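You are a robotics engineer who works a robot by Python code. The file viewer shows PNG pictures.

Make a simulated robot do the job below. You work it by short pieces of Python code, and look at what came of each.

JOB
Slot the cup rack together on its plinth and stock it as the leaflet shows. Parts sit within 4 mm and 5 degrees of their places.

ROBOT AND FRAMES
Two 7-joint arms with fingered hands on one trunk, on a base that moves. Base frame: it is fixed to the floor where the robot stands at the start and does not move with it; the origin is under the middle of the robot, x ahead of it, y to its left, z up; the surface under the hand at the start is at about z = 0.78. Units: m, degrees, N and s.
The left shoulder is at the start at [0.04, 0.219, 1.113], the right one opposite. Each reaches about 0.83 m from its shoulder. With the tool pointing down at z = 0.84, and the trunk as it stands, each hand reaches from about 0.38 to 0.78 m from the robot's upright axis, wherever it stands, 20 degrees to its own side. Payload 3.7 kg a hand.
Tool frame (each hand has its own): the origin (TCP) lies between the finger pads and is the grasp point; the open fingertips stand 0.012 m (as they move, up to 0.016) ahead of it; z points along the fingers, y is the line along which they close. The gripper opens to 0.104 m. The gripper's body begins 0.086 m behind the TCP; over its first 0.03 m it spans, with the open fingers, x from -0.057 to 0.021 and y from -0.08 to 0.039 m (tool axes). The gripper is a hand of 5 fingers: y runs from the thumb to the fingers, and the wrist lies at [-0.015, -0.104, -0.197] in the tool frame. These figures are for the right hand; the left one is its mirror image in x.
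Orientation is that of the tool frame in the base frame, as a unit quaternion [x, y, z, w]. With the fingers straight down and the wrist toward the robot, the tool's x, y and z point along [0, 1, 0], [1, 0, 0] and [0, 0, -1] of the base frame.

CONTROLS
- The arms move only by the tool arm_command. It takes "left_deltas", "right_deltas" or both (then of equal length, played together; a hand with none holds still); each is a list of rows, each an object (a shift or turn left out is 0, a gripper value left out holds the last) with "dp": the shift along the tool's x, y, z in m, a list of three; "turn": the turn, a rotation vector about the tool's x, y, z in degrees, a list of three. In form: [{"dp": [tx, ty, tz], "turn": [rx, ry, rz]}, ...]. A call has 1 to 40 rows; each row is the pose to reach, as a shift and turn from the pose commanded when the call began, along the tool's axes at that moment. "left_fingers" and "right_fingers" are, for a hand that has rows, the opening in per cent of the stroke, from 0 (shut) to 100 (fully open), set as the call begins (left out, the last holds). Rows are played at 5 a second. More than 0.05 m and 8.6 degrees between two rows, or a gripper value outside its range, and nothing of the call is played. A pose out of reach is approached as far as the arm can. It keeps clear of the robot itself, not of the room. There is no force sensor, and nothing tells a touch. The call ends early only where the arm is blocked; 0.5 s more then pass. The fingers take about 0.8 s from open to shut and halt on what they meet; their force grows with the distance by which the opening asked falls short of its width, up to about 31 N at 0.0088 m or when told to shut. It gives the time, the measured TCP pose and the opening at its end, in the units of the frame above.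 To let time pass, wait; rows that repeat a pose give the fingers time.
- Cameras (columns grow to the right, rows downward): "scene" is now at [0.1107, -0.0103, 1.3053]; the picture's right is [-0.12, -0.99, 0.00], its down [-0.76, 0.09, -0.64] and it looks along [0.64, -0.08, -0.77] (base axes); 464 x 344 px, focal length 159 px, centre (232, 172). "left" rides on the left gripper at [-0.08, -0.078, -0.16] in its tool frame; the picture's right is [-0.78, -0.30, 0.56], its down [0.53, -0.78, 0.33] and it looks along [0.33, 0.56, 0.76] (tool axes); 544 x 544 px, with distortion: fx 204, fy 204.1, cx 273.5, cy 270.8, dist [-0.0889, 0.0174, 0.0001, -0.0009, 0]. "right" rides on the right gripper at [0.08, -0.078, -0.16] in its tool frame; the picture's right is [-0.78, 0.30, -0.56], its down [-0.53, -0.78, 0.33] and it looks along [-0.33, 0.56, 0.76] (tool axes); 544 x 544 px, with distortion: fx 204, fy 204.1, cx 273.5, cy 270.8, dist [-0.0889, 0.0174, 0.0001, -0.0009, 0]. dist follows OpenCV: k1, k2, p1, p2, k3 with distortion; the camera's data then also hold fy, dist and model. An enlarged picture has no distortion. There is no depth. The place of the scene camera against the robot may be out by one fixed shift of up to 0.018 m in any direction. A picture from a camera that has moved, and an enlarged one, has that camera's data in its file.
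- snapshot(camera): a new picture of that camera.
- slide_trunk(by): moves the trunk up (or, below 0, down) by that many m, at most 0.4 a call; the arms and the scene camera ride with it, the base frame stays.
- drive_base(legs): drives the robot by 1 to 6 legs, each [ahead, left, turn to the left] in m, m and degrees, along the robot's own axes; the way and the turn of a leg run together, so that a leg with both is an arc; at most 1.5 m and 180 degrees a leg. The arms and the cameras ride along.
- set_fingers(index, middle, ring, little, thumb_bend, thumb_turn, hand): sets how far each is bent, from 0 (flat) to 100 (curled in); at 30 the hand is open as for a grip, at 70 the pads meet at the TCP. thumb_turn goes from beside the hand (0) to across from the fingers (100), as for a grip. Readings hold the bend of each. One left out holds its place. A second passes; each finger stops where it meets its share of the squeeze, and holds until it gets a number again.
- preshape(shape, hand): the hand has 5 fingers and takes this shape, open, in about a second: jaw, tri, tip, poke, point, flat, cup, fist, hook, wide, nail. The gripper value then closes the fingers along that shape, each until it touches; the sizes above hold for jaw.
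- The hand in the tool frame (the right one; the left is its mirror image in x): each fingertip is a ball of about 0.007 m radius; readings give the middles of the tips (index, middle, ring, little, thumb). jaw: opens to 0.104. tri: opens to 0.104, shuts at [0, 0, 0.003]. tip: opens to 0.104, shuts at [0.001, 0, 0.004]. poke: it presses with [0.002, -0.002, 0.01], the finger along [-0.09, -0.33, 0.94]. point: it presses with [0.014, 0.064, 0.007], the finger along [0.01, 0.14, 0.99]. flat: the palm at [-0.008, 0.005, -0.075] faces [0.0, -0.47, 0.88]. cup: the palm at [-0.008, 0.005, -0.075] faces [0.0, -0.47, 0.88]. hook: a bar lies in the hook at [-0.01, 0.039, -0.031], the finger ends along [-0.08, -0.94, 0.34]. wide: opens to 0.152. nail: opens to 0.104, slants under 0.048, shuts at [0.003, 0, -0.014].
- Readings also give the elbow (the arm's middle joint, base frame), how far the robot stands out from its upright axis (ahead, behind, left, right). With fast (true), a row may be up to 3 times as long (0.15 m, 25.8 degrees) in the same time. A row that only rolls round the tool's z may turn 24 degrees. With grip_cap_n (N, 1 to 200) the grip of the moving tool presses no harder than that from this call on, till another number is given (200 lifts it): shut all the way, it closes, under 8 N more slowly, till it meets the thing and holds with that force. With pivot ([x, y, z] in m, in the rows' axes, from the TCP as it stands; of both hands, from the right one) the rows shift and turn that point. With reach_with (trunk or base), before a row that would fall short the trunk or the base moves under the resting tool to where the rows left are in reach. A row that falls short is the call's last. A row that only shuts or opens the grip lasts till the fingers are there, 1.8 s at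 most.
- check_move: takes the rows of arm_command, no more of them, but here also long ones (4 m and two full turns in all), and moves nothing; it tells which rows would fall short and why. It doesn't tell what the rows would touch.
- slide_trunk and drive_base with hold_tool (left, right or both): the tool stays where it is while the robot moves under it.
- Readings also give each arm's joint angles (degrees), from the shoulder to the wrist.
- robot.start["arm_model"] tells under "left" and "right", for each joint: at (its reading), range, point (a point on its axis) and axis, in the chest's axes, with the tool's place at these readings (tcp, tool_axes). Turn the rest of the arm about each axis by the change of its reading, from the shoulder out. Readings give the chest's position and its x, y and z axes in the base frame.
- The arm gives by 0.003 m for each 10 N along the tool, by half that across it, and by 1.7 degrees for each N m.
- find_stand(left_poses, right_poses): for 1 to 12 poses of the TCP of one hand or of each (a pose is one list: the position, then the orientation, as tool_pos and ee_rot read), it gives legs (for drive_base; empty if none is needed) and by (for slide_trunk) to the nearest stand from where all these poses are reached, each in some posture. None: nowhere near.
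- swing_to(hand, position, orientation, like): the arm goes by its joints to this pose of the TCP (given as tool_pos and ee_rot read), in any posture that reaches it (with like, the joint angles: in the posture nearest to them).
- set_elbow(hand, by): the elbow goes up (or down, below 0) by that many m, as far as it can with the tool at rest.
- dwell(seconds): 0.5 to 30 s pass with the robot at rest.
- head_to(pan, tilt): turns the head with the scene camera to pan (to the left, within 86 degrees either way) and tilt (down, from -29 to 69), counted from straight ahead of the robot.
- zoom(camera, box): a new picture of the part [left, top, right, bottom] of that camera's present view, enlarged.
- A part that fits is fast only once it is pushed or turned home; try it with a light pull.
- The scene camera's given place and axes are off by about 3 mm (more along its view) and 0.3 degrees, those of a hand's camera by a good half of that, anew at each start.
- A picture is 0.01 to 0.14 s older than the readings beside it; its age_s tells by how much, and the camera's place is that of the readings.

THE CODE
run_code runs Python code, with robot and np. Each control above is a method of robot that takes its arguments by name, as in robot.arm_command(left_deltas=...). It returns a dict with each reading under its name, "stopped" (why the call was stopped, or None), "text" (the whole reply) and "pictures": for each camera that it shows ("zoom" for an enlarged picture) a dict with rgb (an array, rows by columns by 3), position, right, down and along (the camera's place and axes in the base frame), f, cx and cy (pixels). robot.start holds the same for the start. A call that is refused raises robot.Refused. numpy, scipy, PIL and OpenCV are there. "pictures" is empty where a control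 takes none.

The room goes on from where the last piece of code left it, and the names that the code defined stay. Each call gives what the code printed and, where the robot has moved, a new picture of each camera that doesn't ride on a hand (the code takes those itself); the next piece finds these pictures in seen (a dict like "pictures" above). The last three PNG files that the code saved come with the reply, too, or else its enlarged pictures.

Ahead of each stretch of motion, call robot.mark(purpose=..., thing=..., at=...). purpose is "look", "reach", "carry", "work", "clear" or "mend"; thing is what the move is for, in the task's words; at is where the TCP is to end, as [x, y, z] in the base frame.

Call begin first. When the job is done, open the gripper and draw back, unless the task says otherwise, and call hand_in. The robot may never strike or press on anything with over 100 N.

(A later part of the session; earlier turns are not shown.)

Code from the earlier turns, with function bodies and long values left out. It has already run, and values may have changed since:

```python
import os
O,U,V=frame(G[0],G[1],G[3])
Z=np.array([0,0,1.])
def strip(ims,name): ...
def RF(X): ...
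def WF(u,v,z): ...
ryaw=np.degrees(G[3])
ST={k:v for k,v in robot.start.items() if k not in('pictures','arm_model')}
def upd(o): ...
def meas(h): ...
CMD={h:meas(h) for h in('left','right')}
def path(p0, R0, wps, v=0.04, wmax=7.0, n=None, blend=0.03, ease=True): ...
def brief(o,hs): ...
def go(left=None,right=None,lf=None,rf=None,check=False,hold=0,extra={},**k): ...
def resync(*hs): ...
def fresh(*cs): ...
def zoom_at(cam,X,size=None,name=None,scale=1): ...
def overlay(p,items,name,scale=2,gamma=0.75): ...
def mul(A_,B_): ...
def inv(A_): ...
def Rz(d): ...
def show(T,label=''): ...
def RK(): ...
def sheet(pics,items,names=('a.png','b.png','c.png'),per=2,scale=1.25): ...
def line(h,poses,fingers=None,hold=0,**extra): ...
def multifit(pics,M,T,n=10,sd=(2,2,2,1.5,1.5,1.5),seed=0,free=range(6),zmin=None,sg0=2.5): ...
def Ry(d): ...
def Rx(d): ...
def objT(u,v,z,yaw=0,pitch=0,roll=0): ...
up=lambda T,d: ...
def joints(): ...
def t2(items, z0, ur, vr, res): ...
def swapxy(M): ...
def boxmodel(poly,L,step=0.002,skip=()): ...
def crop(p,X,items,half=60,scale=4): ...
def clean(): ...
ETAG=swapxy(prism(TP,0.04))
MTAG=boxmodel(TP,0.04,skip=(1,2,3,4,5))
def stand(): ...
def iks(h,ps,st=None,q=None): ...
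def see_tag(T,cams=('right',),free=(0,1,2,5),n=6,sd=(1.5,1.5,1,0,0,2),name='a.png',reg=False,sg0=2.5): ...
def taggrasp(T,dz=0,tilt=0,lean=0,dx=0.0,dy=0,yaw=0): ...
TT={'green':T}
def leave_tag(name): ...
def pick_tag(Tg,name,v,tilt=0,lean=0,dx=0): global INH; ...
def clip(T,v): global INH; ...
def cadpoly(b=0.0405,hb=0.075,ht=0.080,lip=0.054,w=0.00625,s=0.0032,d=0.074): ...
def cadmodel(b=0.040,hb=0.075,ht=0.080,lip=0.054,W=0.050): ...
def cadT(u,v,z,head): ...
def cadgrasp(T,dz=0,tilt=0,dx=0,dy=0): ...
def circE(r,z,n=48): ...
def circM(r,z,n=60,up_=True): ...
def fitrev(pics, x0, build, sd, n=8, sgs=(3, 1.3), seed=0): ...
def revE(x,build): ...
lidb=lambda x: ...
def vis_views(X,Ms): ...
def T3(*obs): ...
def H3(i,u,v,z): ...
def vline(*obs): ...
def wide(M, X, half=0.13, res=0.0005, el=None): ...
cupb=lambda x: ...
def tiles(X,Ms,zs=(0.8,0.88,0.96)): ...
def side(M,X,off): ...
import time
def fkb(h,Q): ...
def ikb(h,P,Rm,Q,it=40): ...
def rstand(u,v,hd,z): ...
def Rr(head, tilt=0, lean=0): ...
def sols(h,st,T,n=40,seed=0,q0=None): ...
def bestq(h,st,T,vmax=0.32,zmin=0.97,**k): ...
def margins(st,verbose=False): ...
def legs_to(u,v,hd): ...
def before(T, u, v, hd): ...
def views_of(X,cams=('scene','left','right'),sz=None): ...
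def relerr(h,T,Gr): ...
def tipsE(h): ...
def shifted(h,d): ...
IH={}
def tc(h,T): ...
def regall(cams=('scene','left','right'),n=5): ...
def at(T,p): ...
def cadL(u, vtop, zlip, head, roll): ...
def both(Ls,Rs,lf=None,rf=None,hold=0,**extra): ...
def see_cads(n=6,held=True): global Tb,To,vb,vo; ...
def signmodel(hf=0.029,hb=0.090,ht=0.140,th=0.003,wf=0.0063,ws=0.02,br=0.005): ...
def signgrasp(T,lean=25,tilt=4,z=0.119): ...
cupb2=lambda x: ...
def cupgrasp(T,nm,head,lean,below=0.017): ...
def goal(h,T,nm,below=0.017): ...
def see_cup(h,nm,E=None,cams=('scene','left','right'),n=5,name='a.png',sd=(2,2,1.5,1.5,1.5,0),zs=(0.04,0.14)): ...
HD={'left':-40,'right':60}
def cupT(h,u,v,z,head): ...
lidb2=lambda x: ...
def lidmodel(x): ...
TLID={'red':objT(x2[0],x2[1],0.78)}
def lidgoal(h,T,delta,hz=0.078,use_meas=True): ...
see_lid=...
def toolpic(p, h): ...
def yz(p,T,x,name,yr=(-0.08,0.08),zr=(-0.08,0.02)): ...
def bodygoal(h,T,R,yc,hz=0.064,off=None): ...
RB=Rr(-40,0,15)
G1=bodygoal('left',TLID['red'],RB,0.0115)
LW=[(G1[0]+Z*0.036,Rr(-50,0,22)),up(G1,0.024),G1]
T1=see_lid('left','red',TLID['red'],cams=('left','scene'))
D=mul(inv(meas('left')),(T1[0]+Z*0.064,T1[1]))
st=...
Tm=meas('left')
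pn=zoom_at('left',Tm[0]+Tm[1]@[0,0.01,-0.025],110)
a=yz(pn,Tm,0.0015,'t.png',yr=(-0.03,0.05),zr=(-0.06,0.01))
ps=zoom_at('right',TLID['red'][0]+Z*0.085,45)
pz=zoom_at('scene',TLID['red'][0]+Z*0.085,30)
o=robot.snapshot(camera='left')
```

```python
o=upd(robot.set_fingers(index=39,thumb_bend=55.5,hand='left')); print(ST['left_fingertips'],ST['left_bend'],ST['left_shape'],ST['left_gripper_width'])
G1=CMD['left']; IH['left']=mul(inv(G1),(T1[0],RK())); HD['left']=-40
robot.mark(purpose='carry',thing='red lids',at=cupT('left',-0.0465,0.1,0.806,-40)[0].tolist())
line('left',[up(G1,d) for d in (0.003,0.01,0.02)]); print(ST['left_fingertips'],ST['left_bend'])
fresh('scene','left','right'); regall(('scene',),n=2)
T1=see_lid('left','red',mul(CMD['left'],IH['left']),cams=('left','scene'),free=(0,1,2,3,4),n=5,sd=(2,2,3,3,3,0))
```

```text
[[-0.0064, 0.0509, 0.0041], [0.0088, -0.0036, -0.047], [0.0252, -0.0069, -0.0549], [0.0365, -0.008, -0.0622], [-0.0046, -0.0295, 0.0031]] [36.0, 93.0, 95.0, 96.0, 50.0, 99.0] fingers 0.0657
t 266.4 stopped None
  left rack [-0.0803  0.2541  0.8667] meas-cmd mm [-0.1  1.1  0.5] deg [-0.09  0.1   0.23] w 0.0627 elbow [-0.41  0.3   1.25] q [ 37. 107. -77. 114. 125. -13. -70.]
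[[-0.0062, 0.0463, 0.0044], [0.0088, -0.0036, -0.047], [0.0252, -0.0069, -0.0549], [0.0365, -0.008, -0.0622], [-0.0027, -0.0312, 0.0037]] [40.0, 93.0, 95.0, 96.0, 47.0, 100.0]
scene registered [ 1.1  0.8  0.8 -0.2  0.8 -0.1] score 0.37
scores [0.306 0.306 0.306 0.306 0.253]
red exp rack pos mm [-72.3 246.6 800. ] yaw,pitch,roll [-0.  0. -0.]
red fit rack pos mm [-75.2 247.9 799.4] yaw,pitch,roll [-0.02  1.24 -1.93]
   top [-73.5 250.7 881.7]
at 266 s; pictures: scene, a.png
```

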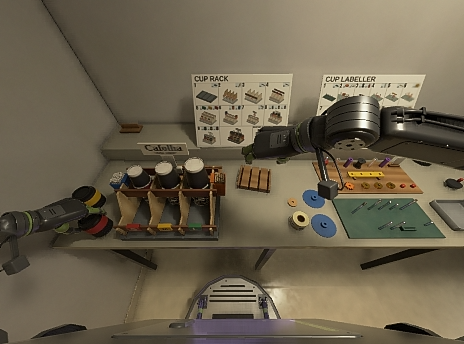

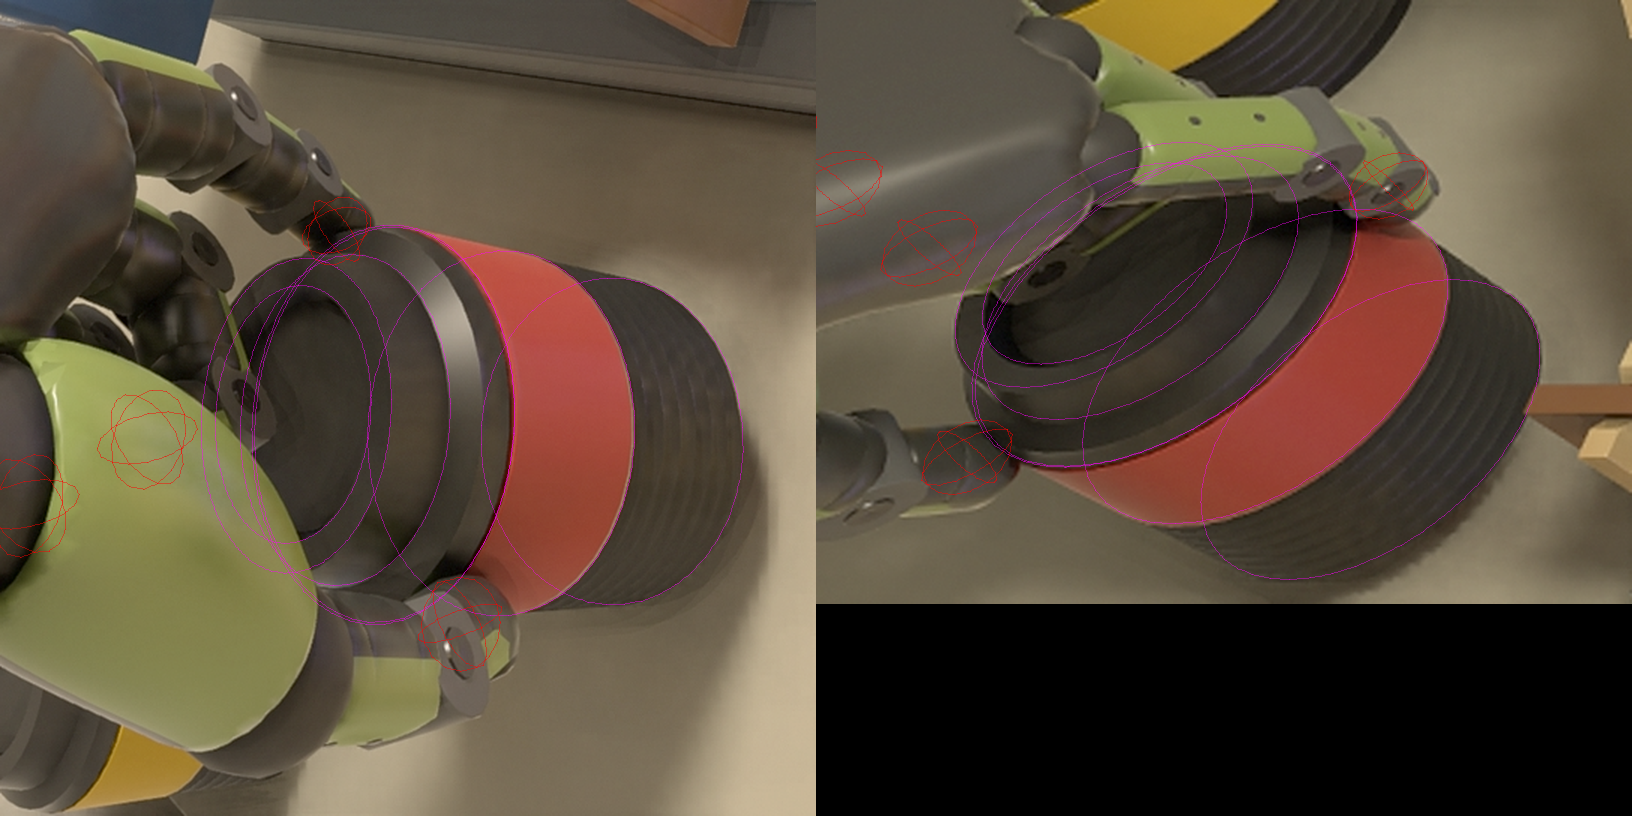

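```python
def cylx(c,r,hl,n=16):
    a=np.arange(n)/n*2*np.pi; return np.concatenate([np.stack([np.full(n,c[0]+s*hl),c[1]+r*np.cos(a),c[2]+r*np.sin(a)],1) for s in(-1,0,1)])
def ball(c,r,n=60):
    i=np.arange(n)+.5; ph=np.arccos(1-2*i/n); th=np.pi*(1+5**.5)*i; return np.array(c)+r*np.stack([np.cos(th)*np.sin(ph),np.sin(th)*np.sin(ph),np.cos(ph)],1)
def handpts(h,it,tt):
    # left hand's coordinates; it, tt: index and thumb tips
    s=1 if h=='left' else -1; it=np.array(it)*[s,1,1]; tt=np.array(tt)*[s,1,1]; k=(0.058-it[1])/(0.058-0.0268)
    xi=lambda z:it[0]+(-0.009-it[0])*(it[2]-z)/0.08
    dip=np.array([xi(-0.009),0.0565-0.019*k,-0.010+0.002*k]); pip=np.array([xi(-0.028),0.0545-0.007*k,-0.028]); mcp=np.array([-0.009,0.035,-0.075])
    P={'itip':np.concatenate([ball(it,0.0075),ball(it+[0,-0.001*k,0.002],0.0065)]),'dip':cylx(dip,0.006,0.007),'pip':cylx(pip,0.0075,0.0075),'prox':np.concatenate([cylx(pip+(mcp-pip)*t,0.007,0.007) for t in(.25,.5,.75,1)])}
    kt=(tt[1]+0.06)/(0.06-0.0277); ip=np.array([tt[0],-0.058+0.019*kt,-0.016]); tm=np.array([tt[0]-0.002,-0.05+0.01*kt,-0.05])
    P['ttip']=np.concatenate([ball(tt,0.008),ball(tt+[0,0.001,0.003],0.007)]); P['tip_j']=np.concatenate([cylx(ip,0.008,0.009),ball((ip+tt)/2,0.008),ball((ip+tm)/2,0.009),ball(tm,0.014)])
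    cur=[]
    for x,pp,mm,dd in((0.009,(0.030,-0.031),(0.033,-0.075),(0.002,-0.031)),(0.026,(0.025,-0.036),(0.031,-0.078),(-0.002,-0.038)),(0.043,(0.018,-0.045),(0.027,-0.083),(-0.004,-0.047))):
        cur+= [cylx((x,*pp),0.0075,0.0075),cylx((x,*dd),0.007,0.007),cylx((x+0.002*(x>0.03),(pp[0]+mm[0])/2,(pp[1]+mm[1])/2),0.008,0.0075),cylx((x+0.004*(x>0.03),*mm),0.011,0.009)]
    P['curled']=np.concatenate(cur)
    return {k_:v*[s,1,1] for k_,v in P.items()}
def boxd(P,lo,hi):
    d=np.maximum(np.array(lo)-P,P-np.array(hi)); return np.linalg.norm(np.maximum(d,0),axis=1)+np.minimum(d.max(1),0)
def rackd(Pw):
    P=np.stack([(Pw-O)@U,(Pw-O)@V,Pw[:,2]],1); out={}
    o2=np.minimum(P[:,2]-0.8625,np.maximum((P[:,2]-0.8625-1.584*(P[:,0]+0.0597))/1.873,P[:,2]-0.9325)); o2=np.maximum(o2,-0.1055-P[:,0])
    dv=np.min([np.abs(P[:,1]-v)-0.00275 for v in(-0.15,-0.05,0.05,0.15)],0); d=np.stack([o2,dv],1); out['div']=np.linalg.norm(np.maximum(d,0),axis=1)+np.minimum(d.max(1),0)
    out['mid']=boxd(P,(-0.00225,-0.168,0.8925),(0.00325,0.168,0.9325)); out['front']=boxd(P,(-0.0966,-0.168,0.8225),(-0.0911,0.168,0.863))
    out['tag']=np.min([boxd(P,(-0.0998,v-0.02,0.841),(-0.0878,v+0.02,0.867)) for v in(-0.1,0,0.1)],0)
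    out['cups']=np.min([np.maximum(np.hypot(P[:,0]-0.0478,P[:,1]-v)-np.interp(P[:,2],[0.917,zt],[rb,rt]),P[:,2]-zt) for v,rb,rt,zt in((0.1,0.03,0.0216,0.978),(0,0.035,0.0246,0.994),(-0.1,0.0376,0.0282,1.006))],0)
    return out
def clear(h,T,P,dzs=(0,0.01,0.02,0.03,0.045),show_=False):
    w={}
    for k_,v in P.items():
        Pw=np.concatenate([T[0]+v@T[1].T+Z*dz for dz in dzs])
        for n_,d in rackd(Pw).items(): w[k_+'/'+n_]=d.min()*1000
    s_=sorted(w.items(),key=lambda a:a[1]); return ' '.join('%s %.1f'%a for a in s_[:5])
IH['left']=mul(inv(CMD['left']),T1); ft=ST['left_fingertips']; HP=handpts('left',ft[0],ft[4])
print('centre in tool',np.round(mul(IH['left'],(np.array([0,0,0.064]),np.eye(3)))[0]*1000,1))
for hd in(-45,-40,-35,-30,-25,-20): print(hd,clear('left',cupT('left',-0.0465,0.1,0.806,hd),HP))
S4=(-0.475,-0.24,0); print(legs_to(*S4))
o=upd(robot.drive_base(legs=[legs_to(*S4)],hold_tool='left')); print(o['stopped'],ST['t'],RF(np.array([*ST['robot x, y, heading'][:2],0])),ST['robot x, y, heading'][2]-ryaw); brief(o,['left']); resync('right')
print(ST['left_fingertips'],ST['left_bend'])
fresh('scene','left','right'); regall(('scene',),n=2)
T1=see_lid('left','red',mul(meas('left'),IH['left']),cams=('left','scene'),free=(0,1,2,3,4),n=5,sd=(2,2,3,3,3,0))
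```

```text
centre in tool [1.  6.7 3.3]
-45 pip/div -2.6 prox/div -1.8 dip/div 0.1 ttip/tag 5.2 tip_j/tag 6.7
-40 pip/div -2.7 prox/div -2.5 dip/div 2.2 ttip/tag 2.6 tip_j/tag 4.4
-35 pip/div -2.5 prox/div -2.4 ttip/tag 0.8 tip_j/tag 3.7 dip/div 4.5
-30 prox/div -1.3 pip/div -0.7 ttip/tag -0.7 pip/mid 3.5 tip_j/tag 3.7
-25 ttip/tag -1.1 prox/div -0.5 pip/mid 0.6 dip/mid 1.9 pip/div 2.3
-20 ttip/tag -2.2 pip/mid -1.9 dip/mid -0.0 prox/div 1.8 ttip/front 1.9
[-0.0712662105969592, -0.015133566575037711, 0.26937403268808424]
None 268.9 [-0.479  -0.2363  0.    ] 0.5306259673119165
t 268.9 stopped None
  left rack [-0.083   0.2546  0.866 ] meas-cmd mm [-2.9  1.6 -0.2] deg [-0.07 -0.03  0.36] w 0.0627 elbow [-0.44  0.3   1.21] q [ 33.  96. -63. 101. 113. -23. -57.]
[[-0.0062, 0.0463, 0.0044], [0.0088, -0.0036, -0.047], [0.0252, -0.0069, -0.0549], [0.0365, -0.008, -0.0622], [-0.0027, -0.0312, 0.0037]] [40.0, 93.0, 95.0, 96.0, 47.0, 100.0]
scene registered [ 1.4  0.6 -0.7 -0.1  0.4  0.8] score 0.38
scores [0.319 0.319 0.319 0.319 0.287]
red exp rack pos mm [-78.  249.5 799.1] yaw,pitch,roll [ 0.34  1.2  -1.99]
red fit rack pos mm [-76.  248.8 801.3] yaw,pitch,roll [ 0.36  0.77 -1.53]
   top [-74.9 251.  883.7]
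at 269 s; pictures: scene, a.png
```

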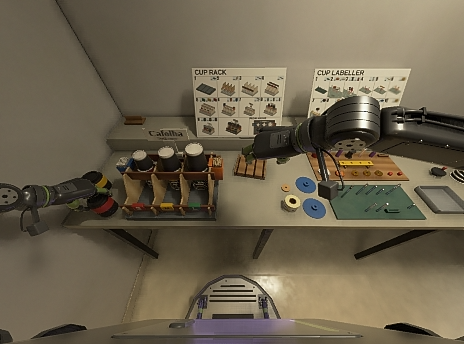

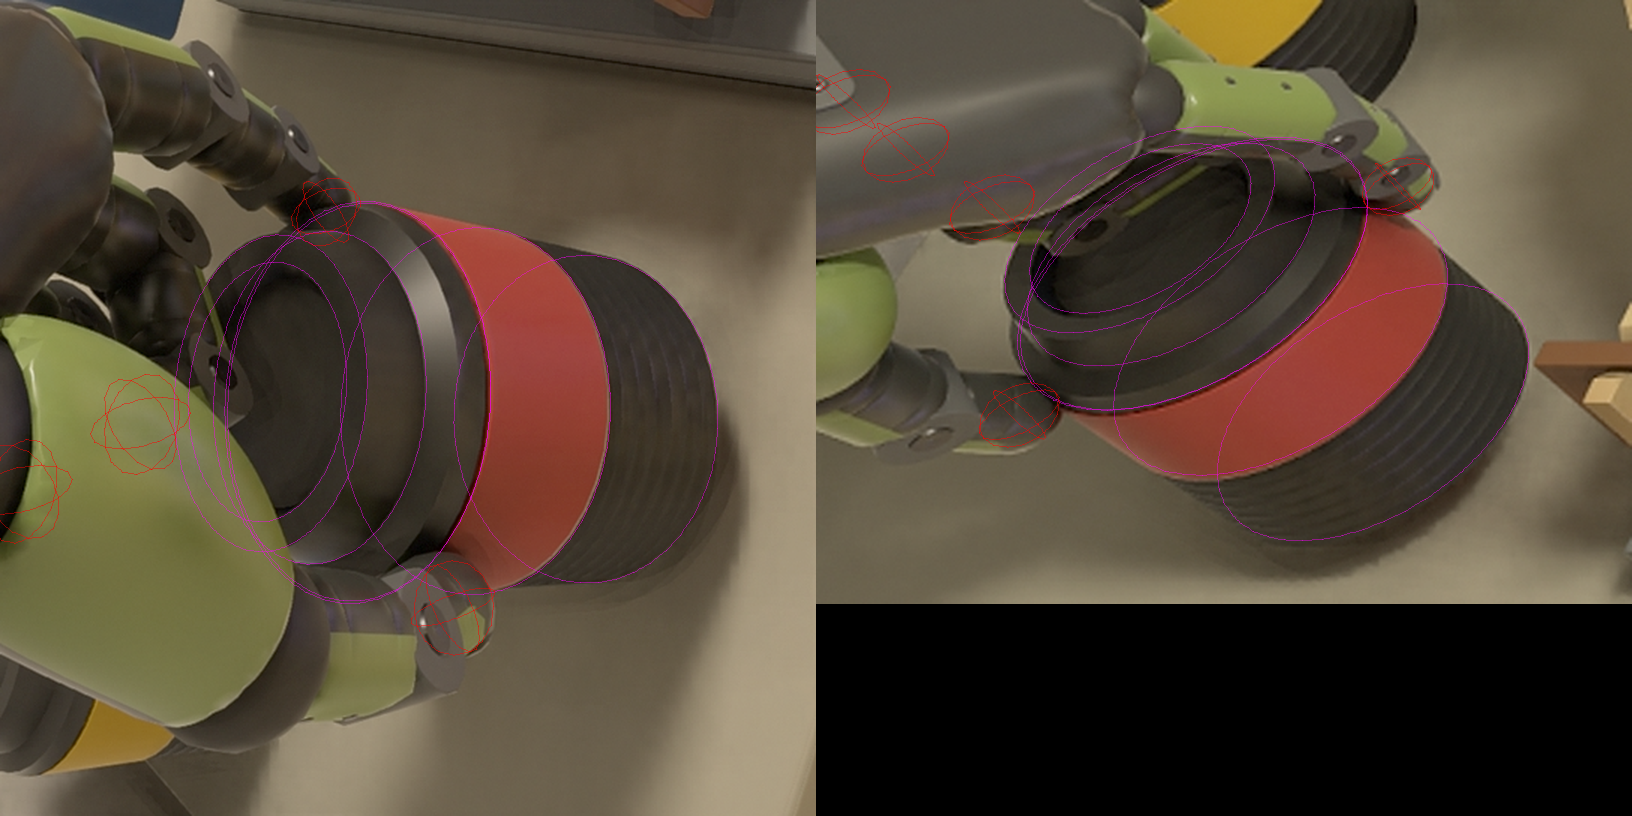

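```python
Tavg=(0.5*(T1[0]+mul(meas('left'),IH['left'])[0]),T1[1]); IH['left']=mul(inv(CMD['left']),Tavg)
def lidT(h,u,v,z,head,ta=0,tb=0):
    # ta: top leans toward +U, tb: toward +V (deg)
    return tc(h,(WF(u,v,z),RK()@Ry(ta)@Rx(-tb)@Rz(head-HD[h])))
def mincl(T,P,dzs=(0,0.012,0.025,0.04)):
    Pw=np.concatenate([T[0]+np.concatenate(list(P.values()))@T[1].T+Z*dz for dz in dzs]); return min(d.min() for d in rackd(Pw).values())*1000
res=[]
for hd in(-42,-38,-34,-30,-26):
    for ta in(-2,0,2):
        for tb in(0,1.5,3):
            res.append((mincl(lidT('left',-0.0465,0.1005,0.806+0.034*np.radians(np.hypot(ta,tb)),hd,ta,tb),HP),hd,ta,tb))
res.sort(reverse=True); print([np.round(r,1).tolist() for r in res[:8]])
_,hd,ta,tb=res[0]; print(clear('left',lidT('left',-0.0465,0.1005,0.808,hd,ta,tb),HP))
LW=[lidT('left',-0.076,0.245,0.885,-40),lidT('left',-0.082,0.2,0.915,-38),lidT('left',-0.078,0.125,0.91,hd,ta,tb),lidT('left',-0.052,0.101,0.885,hd,ta,tb)]
o=go(left=LW,check=True,v=0.022,blend=0.02)
```

```text
[[1.9, -34.0, 0.0, 3.0], [1.2, -34.0, -2.0, 3.0], [1.2, -30.0, 0.0, 3.0], [0.8, -30.0, 0.0, 1.5], [0.5, -34.0, 2.0, 3.0], [-0.1, -38.0, 2.0, 3.0], [-0.1, -38.0, -2.0, 3.0], [-0.1, -38.0, 0.0, 3.0]]
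pip/div 1.9 prox/div 2.5 ttip/tag 3.3 pip/mid 3.7 dip/mid 4.0
14 rows; every row is in reach
left fingertips at the last pose, as now bent (base frame): [[0.553, 0.156, 0.947], [0.523, 0.196, 0.999], [0.531, 0.208, 1.01], [0.537, 0.215, 1.02], [0.507, 0.218, 0.946]]
at 269 s; pictures: scene
```

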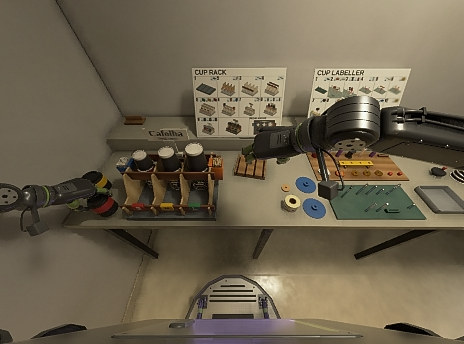

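```python
go(left=LW,v=0.022,blend=0.02)
fresh('scene','left','right'); regall(n=4)
T1=see_lid('left','red',mul(CMD['left'],IH['left']),free=(0,1,2,3,4),n=6,sd=(2,2,2,2,2,0)); print(ST['left_fingertips'],ST['left_bend'])
```

```text
t 272.3 stopped None
  left rack [-0.0561  0.1071  0.9526] meas-cmd mm [0.1 0.9 1.7] deg [-0.12  0.34  0.45] w 0.0627 elbow [-0.41  0.3   1.17] q [ 31.  87. -39. 125.  66. -48.   6.]
scene registered [ 1.   0.5 -0.5 -0.2  0.3  1.3] score 0.35
left registered [ 1.4  1.  -1.8  1.9 -1.2  0.9] score 0.24
right registered [-1.8 -0.6 -0.5  0.6  1.5 -0.2] score 0.27
scores [0.409 0.409 0.409 0.409 0.409 0.409]
red exp rack pos mm [-52. 101. 885.] yaw,pitch,roll [ 5.99  0.31 -2.98]
red fit rack pos mm [-50.1 100.6 885.1] yaw,pitch,roll [ 5.98  0.52 -3.42]
   top [-49.9 105.5 967.3]
[[-0.0062, 0.0463, 0.0044], [0.0088, -0.0036, -0.047], [0.0252, -0.0069, -0.0549], [0.0365, -0.008, -0.0622], [-0.0027, -0.0312, 0.0037]] [40.0, 93.0, 95.0, 96.0, 47.0, 100.0]
at 272 s; pictures: scene, a.png
```

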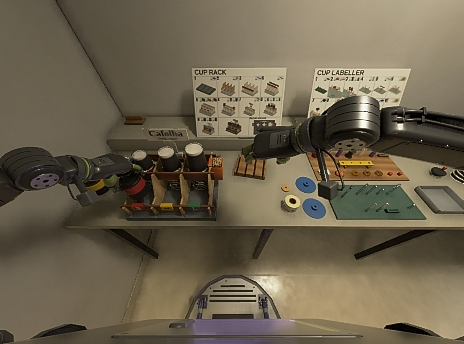

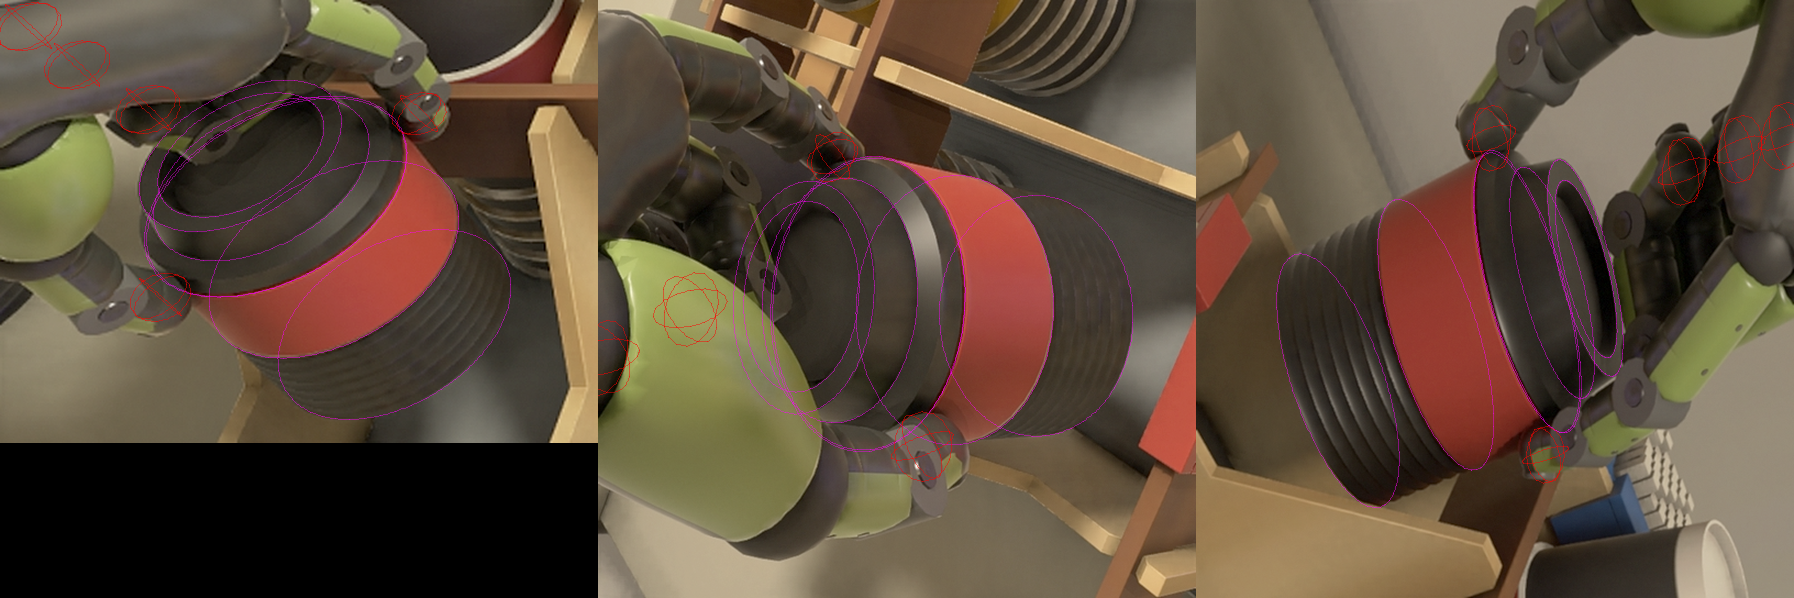

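```python
IH['left']=mul(inv(CMD['left']),T1)
go(left=[lidT('left',-0.0488,0.1022,0.865,hd,ta,tb),lidT('left',-0.0485,0.102,0.835,hd,ta,tb),lidT('left',-0.047,0.1008,0.8135,hd,ta,tb)],v=0.013,blend=0.004)
fresh('scene','left','right'); regall(n=4)
T1=see_lid('left','red',mul(CMD['left'],IH['left']),free=(0,1,2,3,4),n=6,sd=(1.5,1.5,1.5,2,2,0),tips=False); print(ST['left_fingertips'],ST['left_bend'])
Tm=meas('left'); X=Tm[0]+Tm[1]@[-0.007,0.05,-0.02]
strip([overlay(p,[],None,1.1*544/p['rgb'].shape[1]) for p in (zoom_at('left',X,70),zoom_at('scene',X,30),zoom_at('right',X,50)) if p],'b.png')
```

```text
t 274.2 stopped None
  left rack [-0.0538  0.1064  0.8809] meas-cmd mm [-0.5  0.6  1.6] deg [-0.05  0.05  0.38] w 0.0627 elbow [-0.4   0.29  1.14] q [ 24.  82. -44. 121.  52. -41.  10.]
scene registered [ 1.2  0.6 -0.8 -0.2  0.4  1.3] score 0.35
left registered [ 1.6  1.1 -2.8  1.2 -1.7  0.3] score 0.24
right registered [-1.3 -0.6 -0.3  0.7  1.   0.1] score 0.27
scores [0.291 0.291 0.291 0.291 0.291 0.15 ]
red exp rack pos mm [-47.  100.8 813.5] yaw,pitch,roll [ 5.99  0.31 -2.98]
red fit rack pos mm [-45.8 100.6 813.6] yaw,pitch,roll [ 6.02 -0.22 -3.11]
   top [-46.6 105.  895.9]
[[-0.0062, 0.0463, 0.0044], [0.0088, -0.0036, -0.047], [0.0252, -0.0069, -0.0549], [0.0365, -0.008, -0.0622], [-0.0027, -0.0312, 0.0037]] [40.0, 93.0, 95.0, 96.0, 47.0, 100.0]
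at 274 s; pictures: scene, a.png, b.png
```

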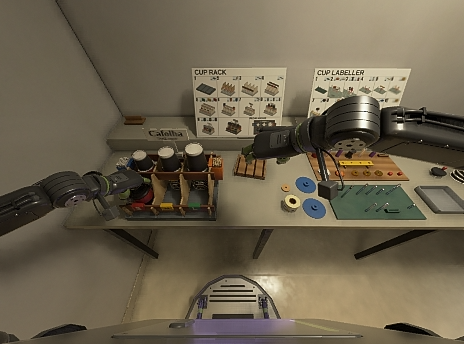

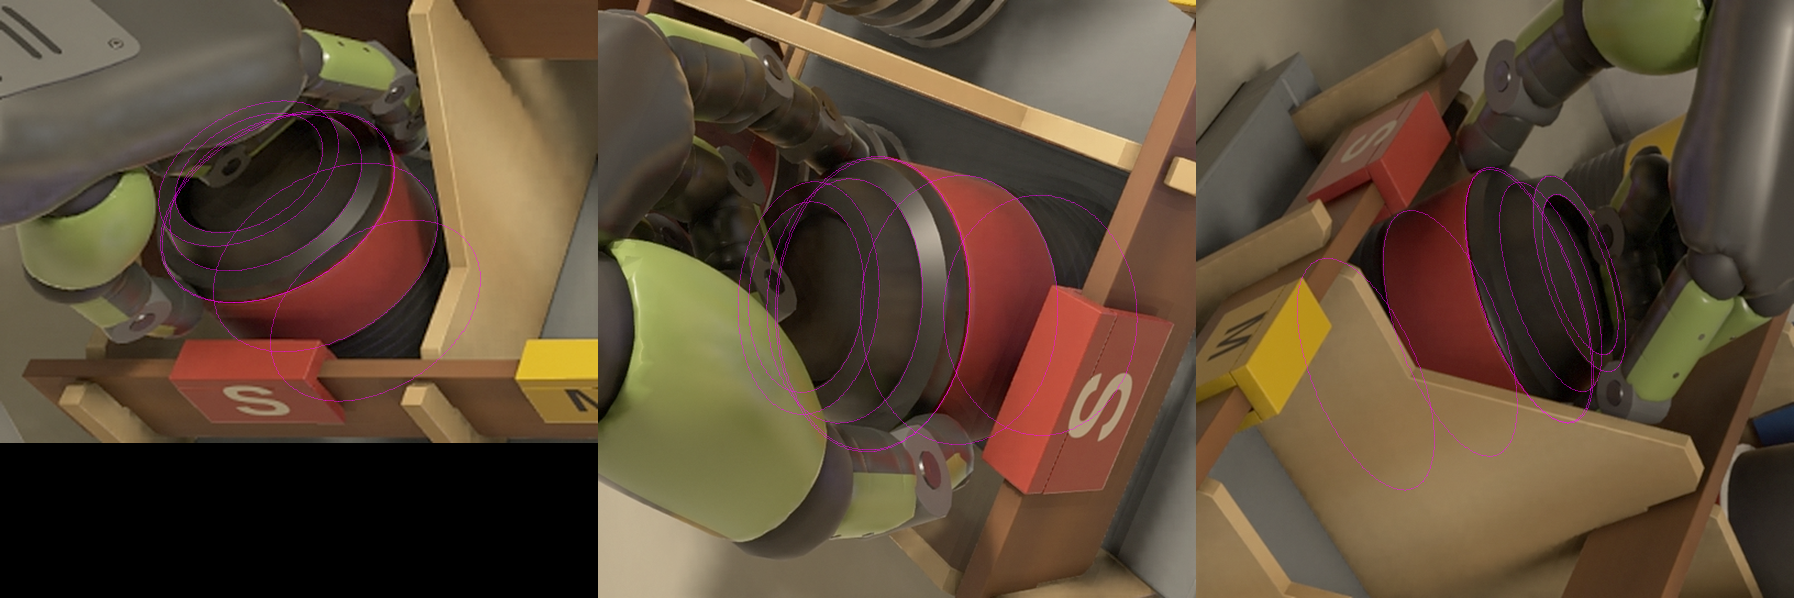

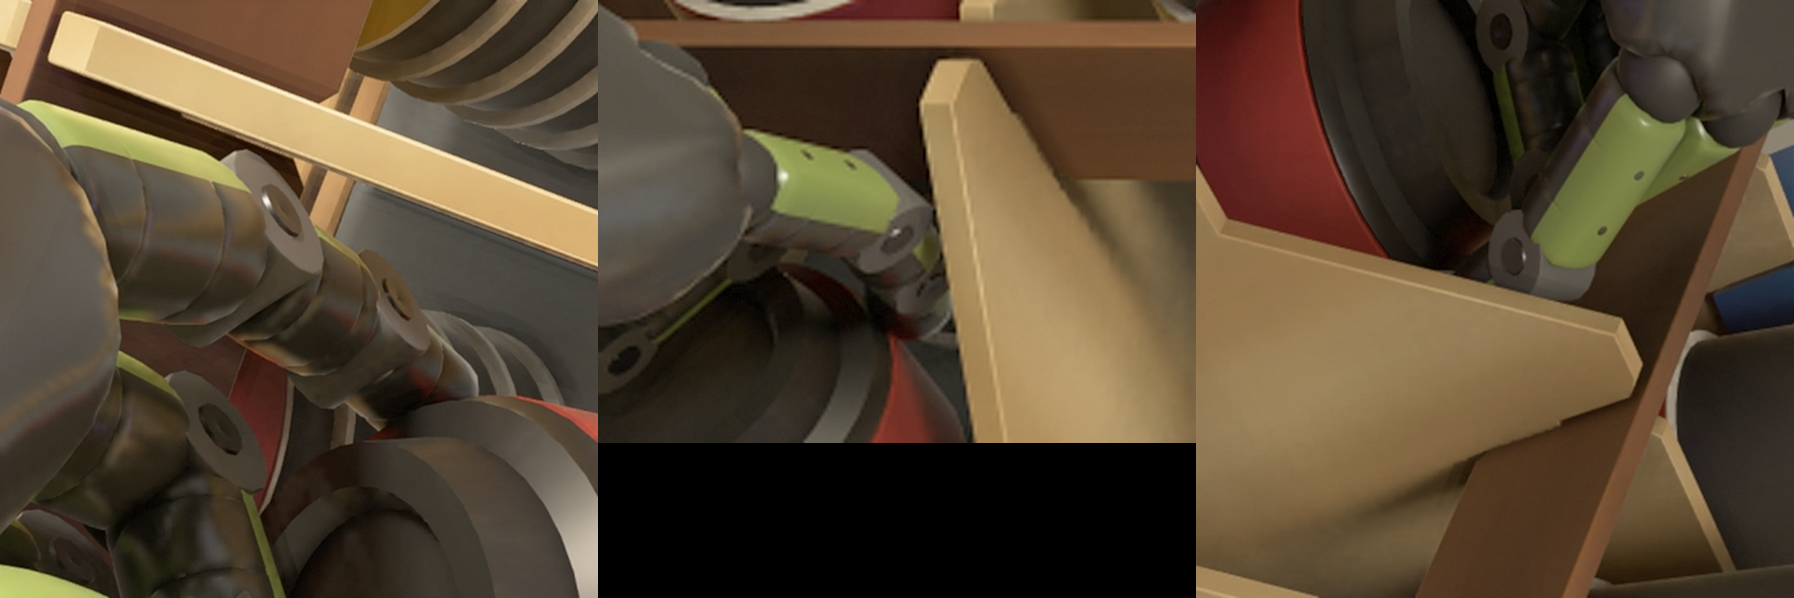

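```python
p,R=CMD['left']; d=-U*0.0007-V*0.0004
line('left',[(p+d-Z*0.003,R),(p+d-Z*0.0055,R),(p+d-Z*0.0068,R)])
p,R=CMD['left']
robot.mark(purpose='clear',thing='red lids',at=(p+Z*0.07).tolist())
o=upd(robot.set_fingers(index=34,thumb_bend=44.5,hand='left')); print(ST['left_fingertips'],ST['left_bend'])
fresh('scene','left','right'); regall(n=3)
T1=see_lid('left','red',objT(-0.0465,0.1,0.806),free=(0,1,2,3,4),n=5,sd=(1.5,1.5,1,2,2,0),tips=False)
```

```text
t 275.2 stopped None
  left rack [-0.0542  0.1057  0.8732] meas-cmd mm [-0.2  0.2  0.7] deg [-0.1  -0.09  0.25] w 0.0627 elbow [-0.4   0.3   1.14] q [ 23.  82. -44. 121.  51. -40.  11.]
[[-0.0059, 0.0524, 0.0041], [0.0088, -0.0036, -0.047], [0.0252, -0.0069, -0.0549], [0.0365, -0.008, -0.0622], [-0.0045, -0.0313, 0.0039]] [35.0, 93.0, 95.0, 96.0, 46.0, 98.0]
scene registered [ 0.8  0.2 -0.9  0.   0.   1.1] score 0.35
left registered [-0.6 -0.2 -1.7 -0.  -0.6  0.3] score 0.23
right registered [-2.6  0.3  1.5 -0.8  0.1  0.2] score 0.28
scores [0.28  0.279 0.279 0.157 0.137]
red exp rack pos mm [-46.5 100.  806. ] yaw,pitch,roll [0. 0. 0.]
red fit rack pos mm [-44.4 103.6 806.2] yaw,pitch,roll [ 0.01 -0.83  0.22]
   top [-45.6 103.3 888.6]
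at 276 s; pictures: scene, a.png
```

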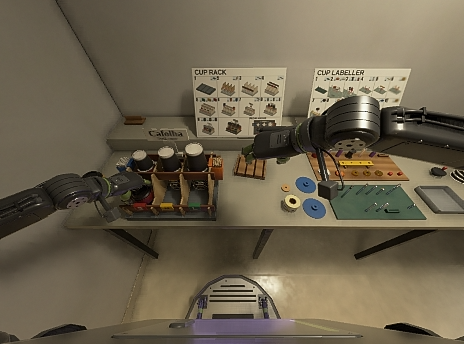

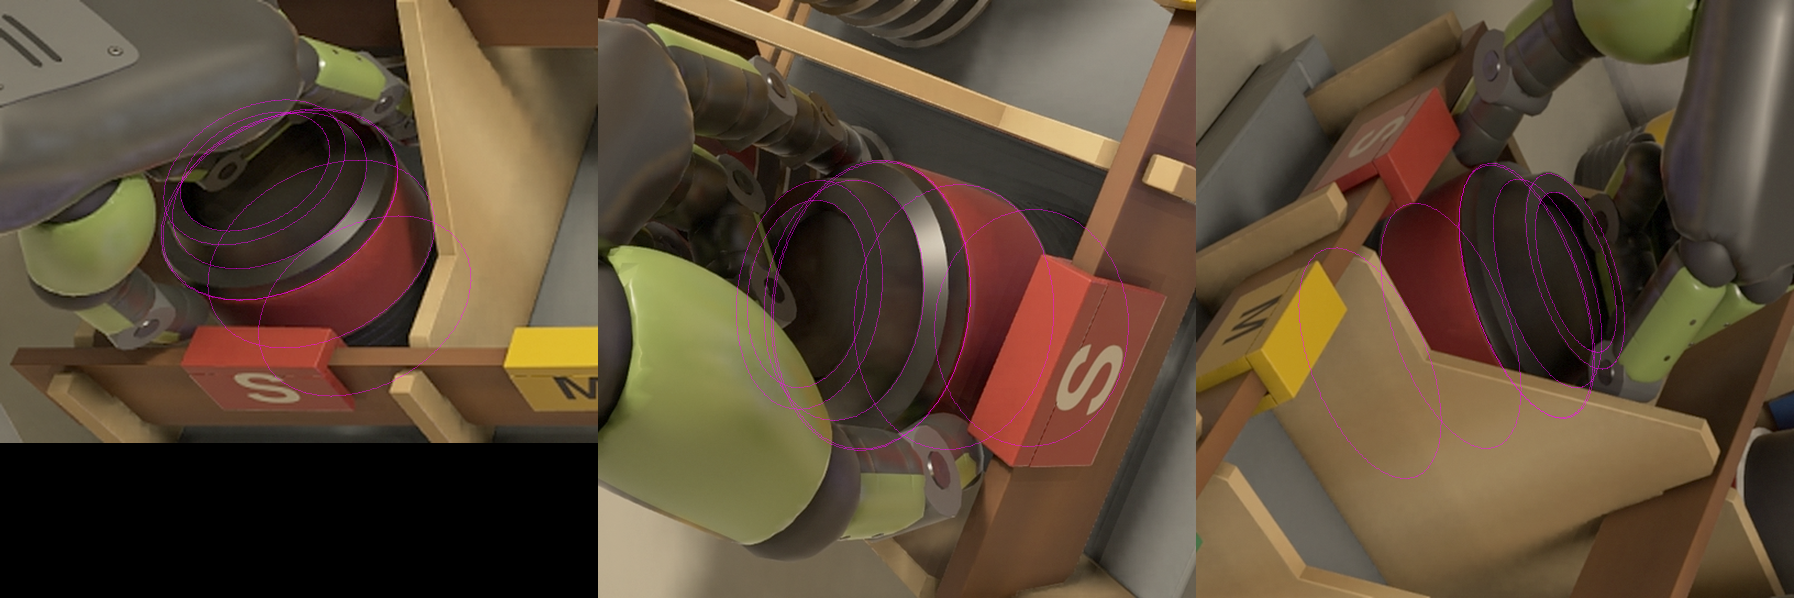

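```python
T1=see_lid('left','red',objT(-0.045,0.103,0.806),free=(0,1,2),n=3,tips=False,name='c.png')
pt=[p for p in (zoom_at(c,WF(-0.094,0.112,0.862),s_) for c,s_ in(('left',80),('scene',30),('right',45))) if p]
Tt,_=multifit(pt,MTAG,TT['red'],n=4,sd=(1.5,1,1,0,0,1),free=(0,1,2)); show(TT['red'],'tag before'); show(Tt,'tag now')
sheet(pt,[(ETAG,Tt,(0,255,255,110)),tipsE('left')],names=('a.png',),per=3,scale=1.1)
Tm=meas('left'); print('tips',[np.round(RF(Tm[0]+Tm[1]@np.array(ST['left_fingertips'][i]))*1000,1) for i in(0,4)])
print('centre in tool',np.round(mul(inv(Tm),(T1[0]+Z*0.064,T1[1]))[0]*1000,1))
ft=ST['left_fingertips']; print(clear('left',Tm,handpts('left',ft[0],ft[4]),dzs=(0,)))
```

```text
scores [0.278 0.278 0.278]
red exp rack pos mm [-45. 103. 806.] yaw,pitch,roll [0. 0. 0.]
red fit rack pos mm [-45.7 103.3 806.1] yaw,pitch,roll [0. 0. 0.]
   top [-45.7 103.3 888.5]
scores [0.334 0.334 0.334 0.191]
tag before rack pos mm [-94.1 100.1 840.6] yaw,pitch,roll [-89.57   0.     0.  ]
tag now rack pos mm [-94.4  93.5 841.4] yaw,pitch,roll [-89.57   0.     0.  ]
tips [array([-13.6,  72.6, 868.6]), array([-82.2, 120.6, 867.3])]
centre in tool [1.9 8.7 3.6]
ttip/tag -0.9 pip/div 1.5 ttip/front 2.0 prox/div 2.1 tip_j/tag 2.1
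at 276 s; pictures: c.png, a.png
```

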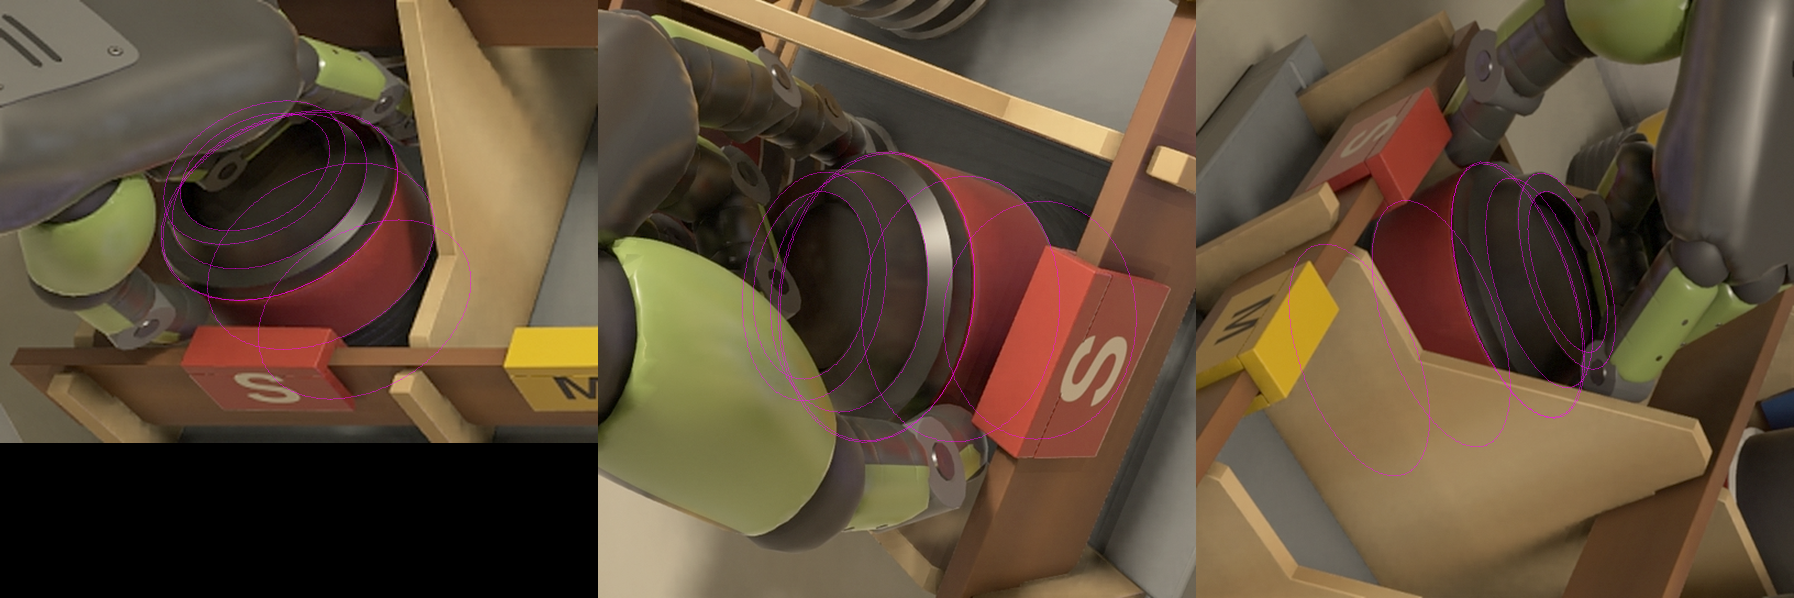

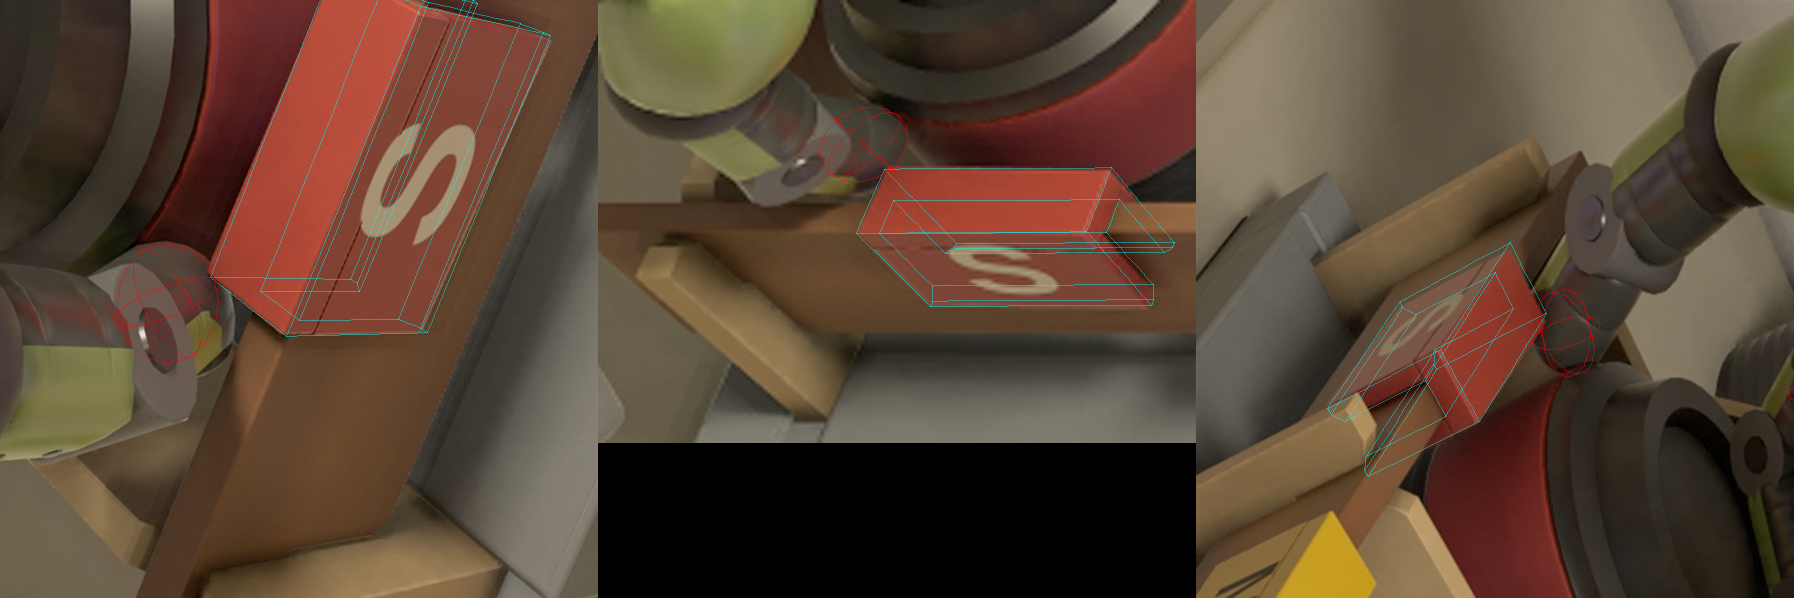

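```python
TT['red']=Tt; TRL=T1
Tm=meas('left'); pt_=zoom_at('left',Tm[0]+Tm[1]@[0,-0.04,-0.02],130)
c=yz(pt_,Tm,-0.0135,'t.png',yr=(-0.07,-0.01)); os.remove('t.png'); c.save('a.png')
def gpose(u,v,hd,ln,tl,yc,hz=0.064,h='left',z0=0.806):
    s=1 if h=='left' else -1; R=Rr(hd,tl,ln*s); return (WF(u,v,z0+hz)-R@np.array([-0.005*s,yc,0.0037]),R)
def evalg(r,u,v,hd,ln,tl,yi,hz=0.064,h='left',rel=(0.004,0.005),full=False):
    s=1 if h=='left' else -1; rc=r+0.005; yc=yi-rc
    P=handpts(h,[-0.0062*s,yi+rel[0],0.004],[-0.004*s,yc-rc-rel[1],0.0035]); T=gpose(u,v,hd,ln,tl,yc,hz,h)
    return clear(h,T,P) if full else mincl(T,P,dzs=(0,0.015,0.035))
t0=time.time()
for nm,r,u,v in(('red',0.0344,-0.0465,0.1),('yellow',0.0387,-0.0465,0.0),('green',0.0415,-0.045,-0.1)):
    for hs,ls in(((-50,-46,-42,-38),(6,10,14,18)),((41,44,47,50),(-8,-4,0,4))):
        res=[(evalg(r,u,v,hd,ln,tl,yi),hd,ln,tl,yi) for hd in hs for ln in ls for tl in(-3,0,3) for yi in(0.054,0.058)]
        res.sort(reverse=True); print(nm,[np.round(a,3).tolist() for a in res[:3]]); print('    ',evalg(r,u,v,*res[0][1:],full=True))
print(time.time()-t0)
```

```text
red [[5.382, -46.0, 10.0, 3.0, 0.058], [5.341, -42.0, 10.0, 0.0, 0.058], [5.328, -42.0, 10.0, 3.0, 0.058]]
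     curled/div 5.4 pip/div 6.0 dip/div 6.8 ttip/front 7.4 itip/mid 7.5
red [[7.422, 50.0, -4.0, 0.0, 0.058], [7.385, 50.0, 0.0, 0.0, 0.058], [7.299, 50.0, -8.0, 3.0, 0.058]]
     itip/div 7.4 dip/div 7.7 itip/mid 8.1 ttip/div 8.1 pip/div 8.6
yellow [[2.902, -46.0, 10.0, 3.0, 0.058], [2.229, -42.0, 14.0, 3.0, 0.058], [2.204, -42.0, 10.0, 3.0, 0.054]]
     pip/div 2.9 curled/div 3.7 dip/div 3.7 itip/mid 4.5 ttip/front 4.6
yellow [[4.174, 50.0, 0.0, -3.0, 0.058], [4.145, 50.0, -4.0, 3.0, 0.058], [4.129, 50.0, -4.0, 0.0, 0.058]]
     itip/div 4.2 pip/mid 4.5 dip/div 4.5 dip/mid 4.6 itip/mid 5.4
green [[0.89, -46.0, 10.0, 3.0, 0.058], [-0.272, -46.0, 10.0, 0.0, 0.058], [-0.556, -46.0, 14.0, 3.0, 0.058]]
     pip/div 0.9 itip/mid 1.1 dip/div 1.7 curled/mid 1.8 curled/div 2.4
green [[2.003, 50.0, -4.0, 3.0, 0.058], [1.984, 50.0, -4.0, 0.0, 0.058], [1.978, 50.0, 0.0, 3.0, 0.058]]
     itip/div 2.0 itip/mid 2.0 ttip/div 2.2 dip/div 2.9 dip/mid 3.1
3.83168363571167
at 276 s; pictures: a.png
```

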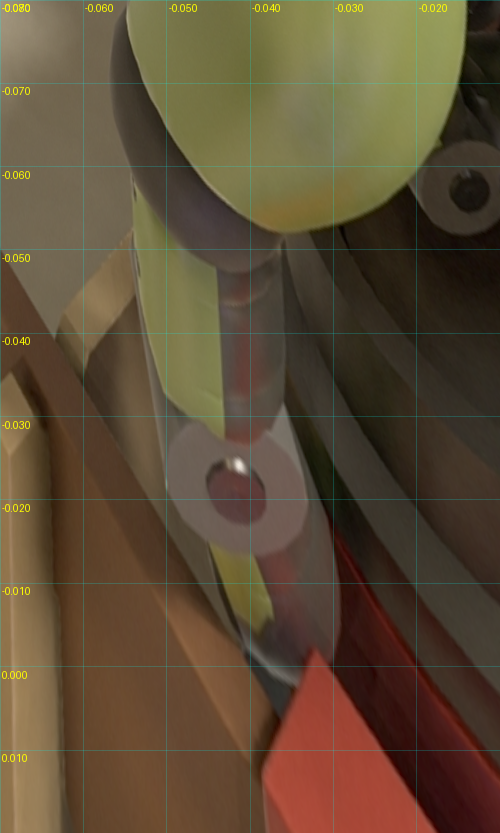

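```python
off=0.5*(CMD['left'][0]-meas('left')[0])
u0,v0=-0.0457,0.1033
G2=gpose(u0,v0,-45,10,2,0.0168); G2=(G2[0]+off,G2[1])
p,R=CMD['left']
robot.mark(purpose='mend',thing='red lids',at=G2[0].tolist())
ft=ST['left_fingertips']; P0=handpts('left',ft[0],ft[4])
ps=[(p+Z*0.006+R[:,0]*0.001,R),(p+Z*0.016+R[:,0]*0.002,R)]+path(p+Z*0.016+R[:,0]*0.002,R,[up(G2,0.021)],v=0.006,wmax=5,ease=False)
for q_ in ps: print(clear('left',q_,P0,dzs=(0,)))
print('final',clear('left',G2,handpts('left',[-0.0062,0.063,0.002],ft[4])))
line('left',ps)
o=upd(robot.set_fingers(index=26,hand='left')); print(ST['left_fingertips'],ST['left_bend'])
fresh('scene','left','right'); regall(n=3)
T1=see_lid('left','red',objT(u0,v0,0.806),free=(0,1,2),n=3)
Tm=meas('left'); print('centre in tool',np.round(mul(inv(up(Tm,-0.021)),(T1[0]+Z*0.064,T1[1]))[0]*1000,1))
```

```text
ttip/tag 1.6 pip/div 1.7 prox/div 2.3 dip/mid 4.5 pip/mid 5.3
pip/div 2.5 dip/mid 3.1 prox/div 3.4 pip/mid 4.8 itip/mid 5.3
pip/div 4.6 dip/mid 5.7 itip/mid 6.6 pip/mid 7.4 prox/div 7.6
pip/div 7.0 dip/mid 8.5 itip/mid 8.6 pip/mid 10.2 curled/mid 11.2
pip/div 9.9 itip/mid 11.2 dip/mid 11.4 curled/mid 11.4 curled/div 12.2
final ttip/div 3.3 curled/div 3.6 itip/mid 4.2 ttip/front 5.2 curled/mid 5.8
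t 277.9 stopped None
  left rack [-0.0548  0.1192  0.8947] meas-cmd mm [-0.4  1.1 -0. ] deg [-0.04 -0.04  0.14] w 0.0795 elbow [-0.41  0.3   1.16] q [ 26.  86. -43. 114.  84. -36. -23.]
[[-0.0062, 0.0646, -0.0004], [0.0088, -0.0036, -0.047], [0.0252, -0.0069, -0.0549], [0.0365, -0.008, -0.0622], [0.0017, -0.0413, 0.0024]] [27.0, 93.0, 95.0, 96.0, 45.0, 100.0]
scene registered [ 1.1  0.7 -1.4  0.1  0.4  1.6] score 0.36
left registered [ 1.4 -1.2 -1.3  1.  -0.9  0.6] score 0.23
right registered [-1.5  0.2  1.3 -0.3 -0.3  0.2] score 0.28
scores [0.359 0.359 0.172]
red exp rack pos mm [-45.7 103.3 806. ] yaw,pitch,roll [0. 0. 0.]
red fit rack pos mm [-45.8 103.  806. ] yaw,pitch,roll [0. 0. 0.]
   top [-45.8 103.  888.4]
centre in tool [-5.6 17.7  3.3]
at 279 s; pictures: scene, a.png
```

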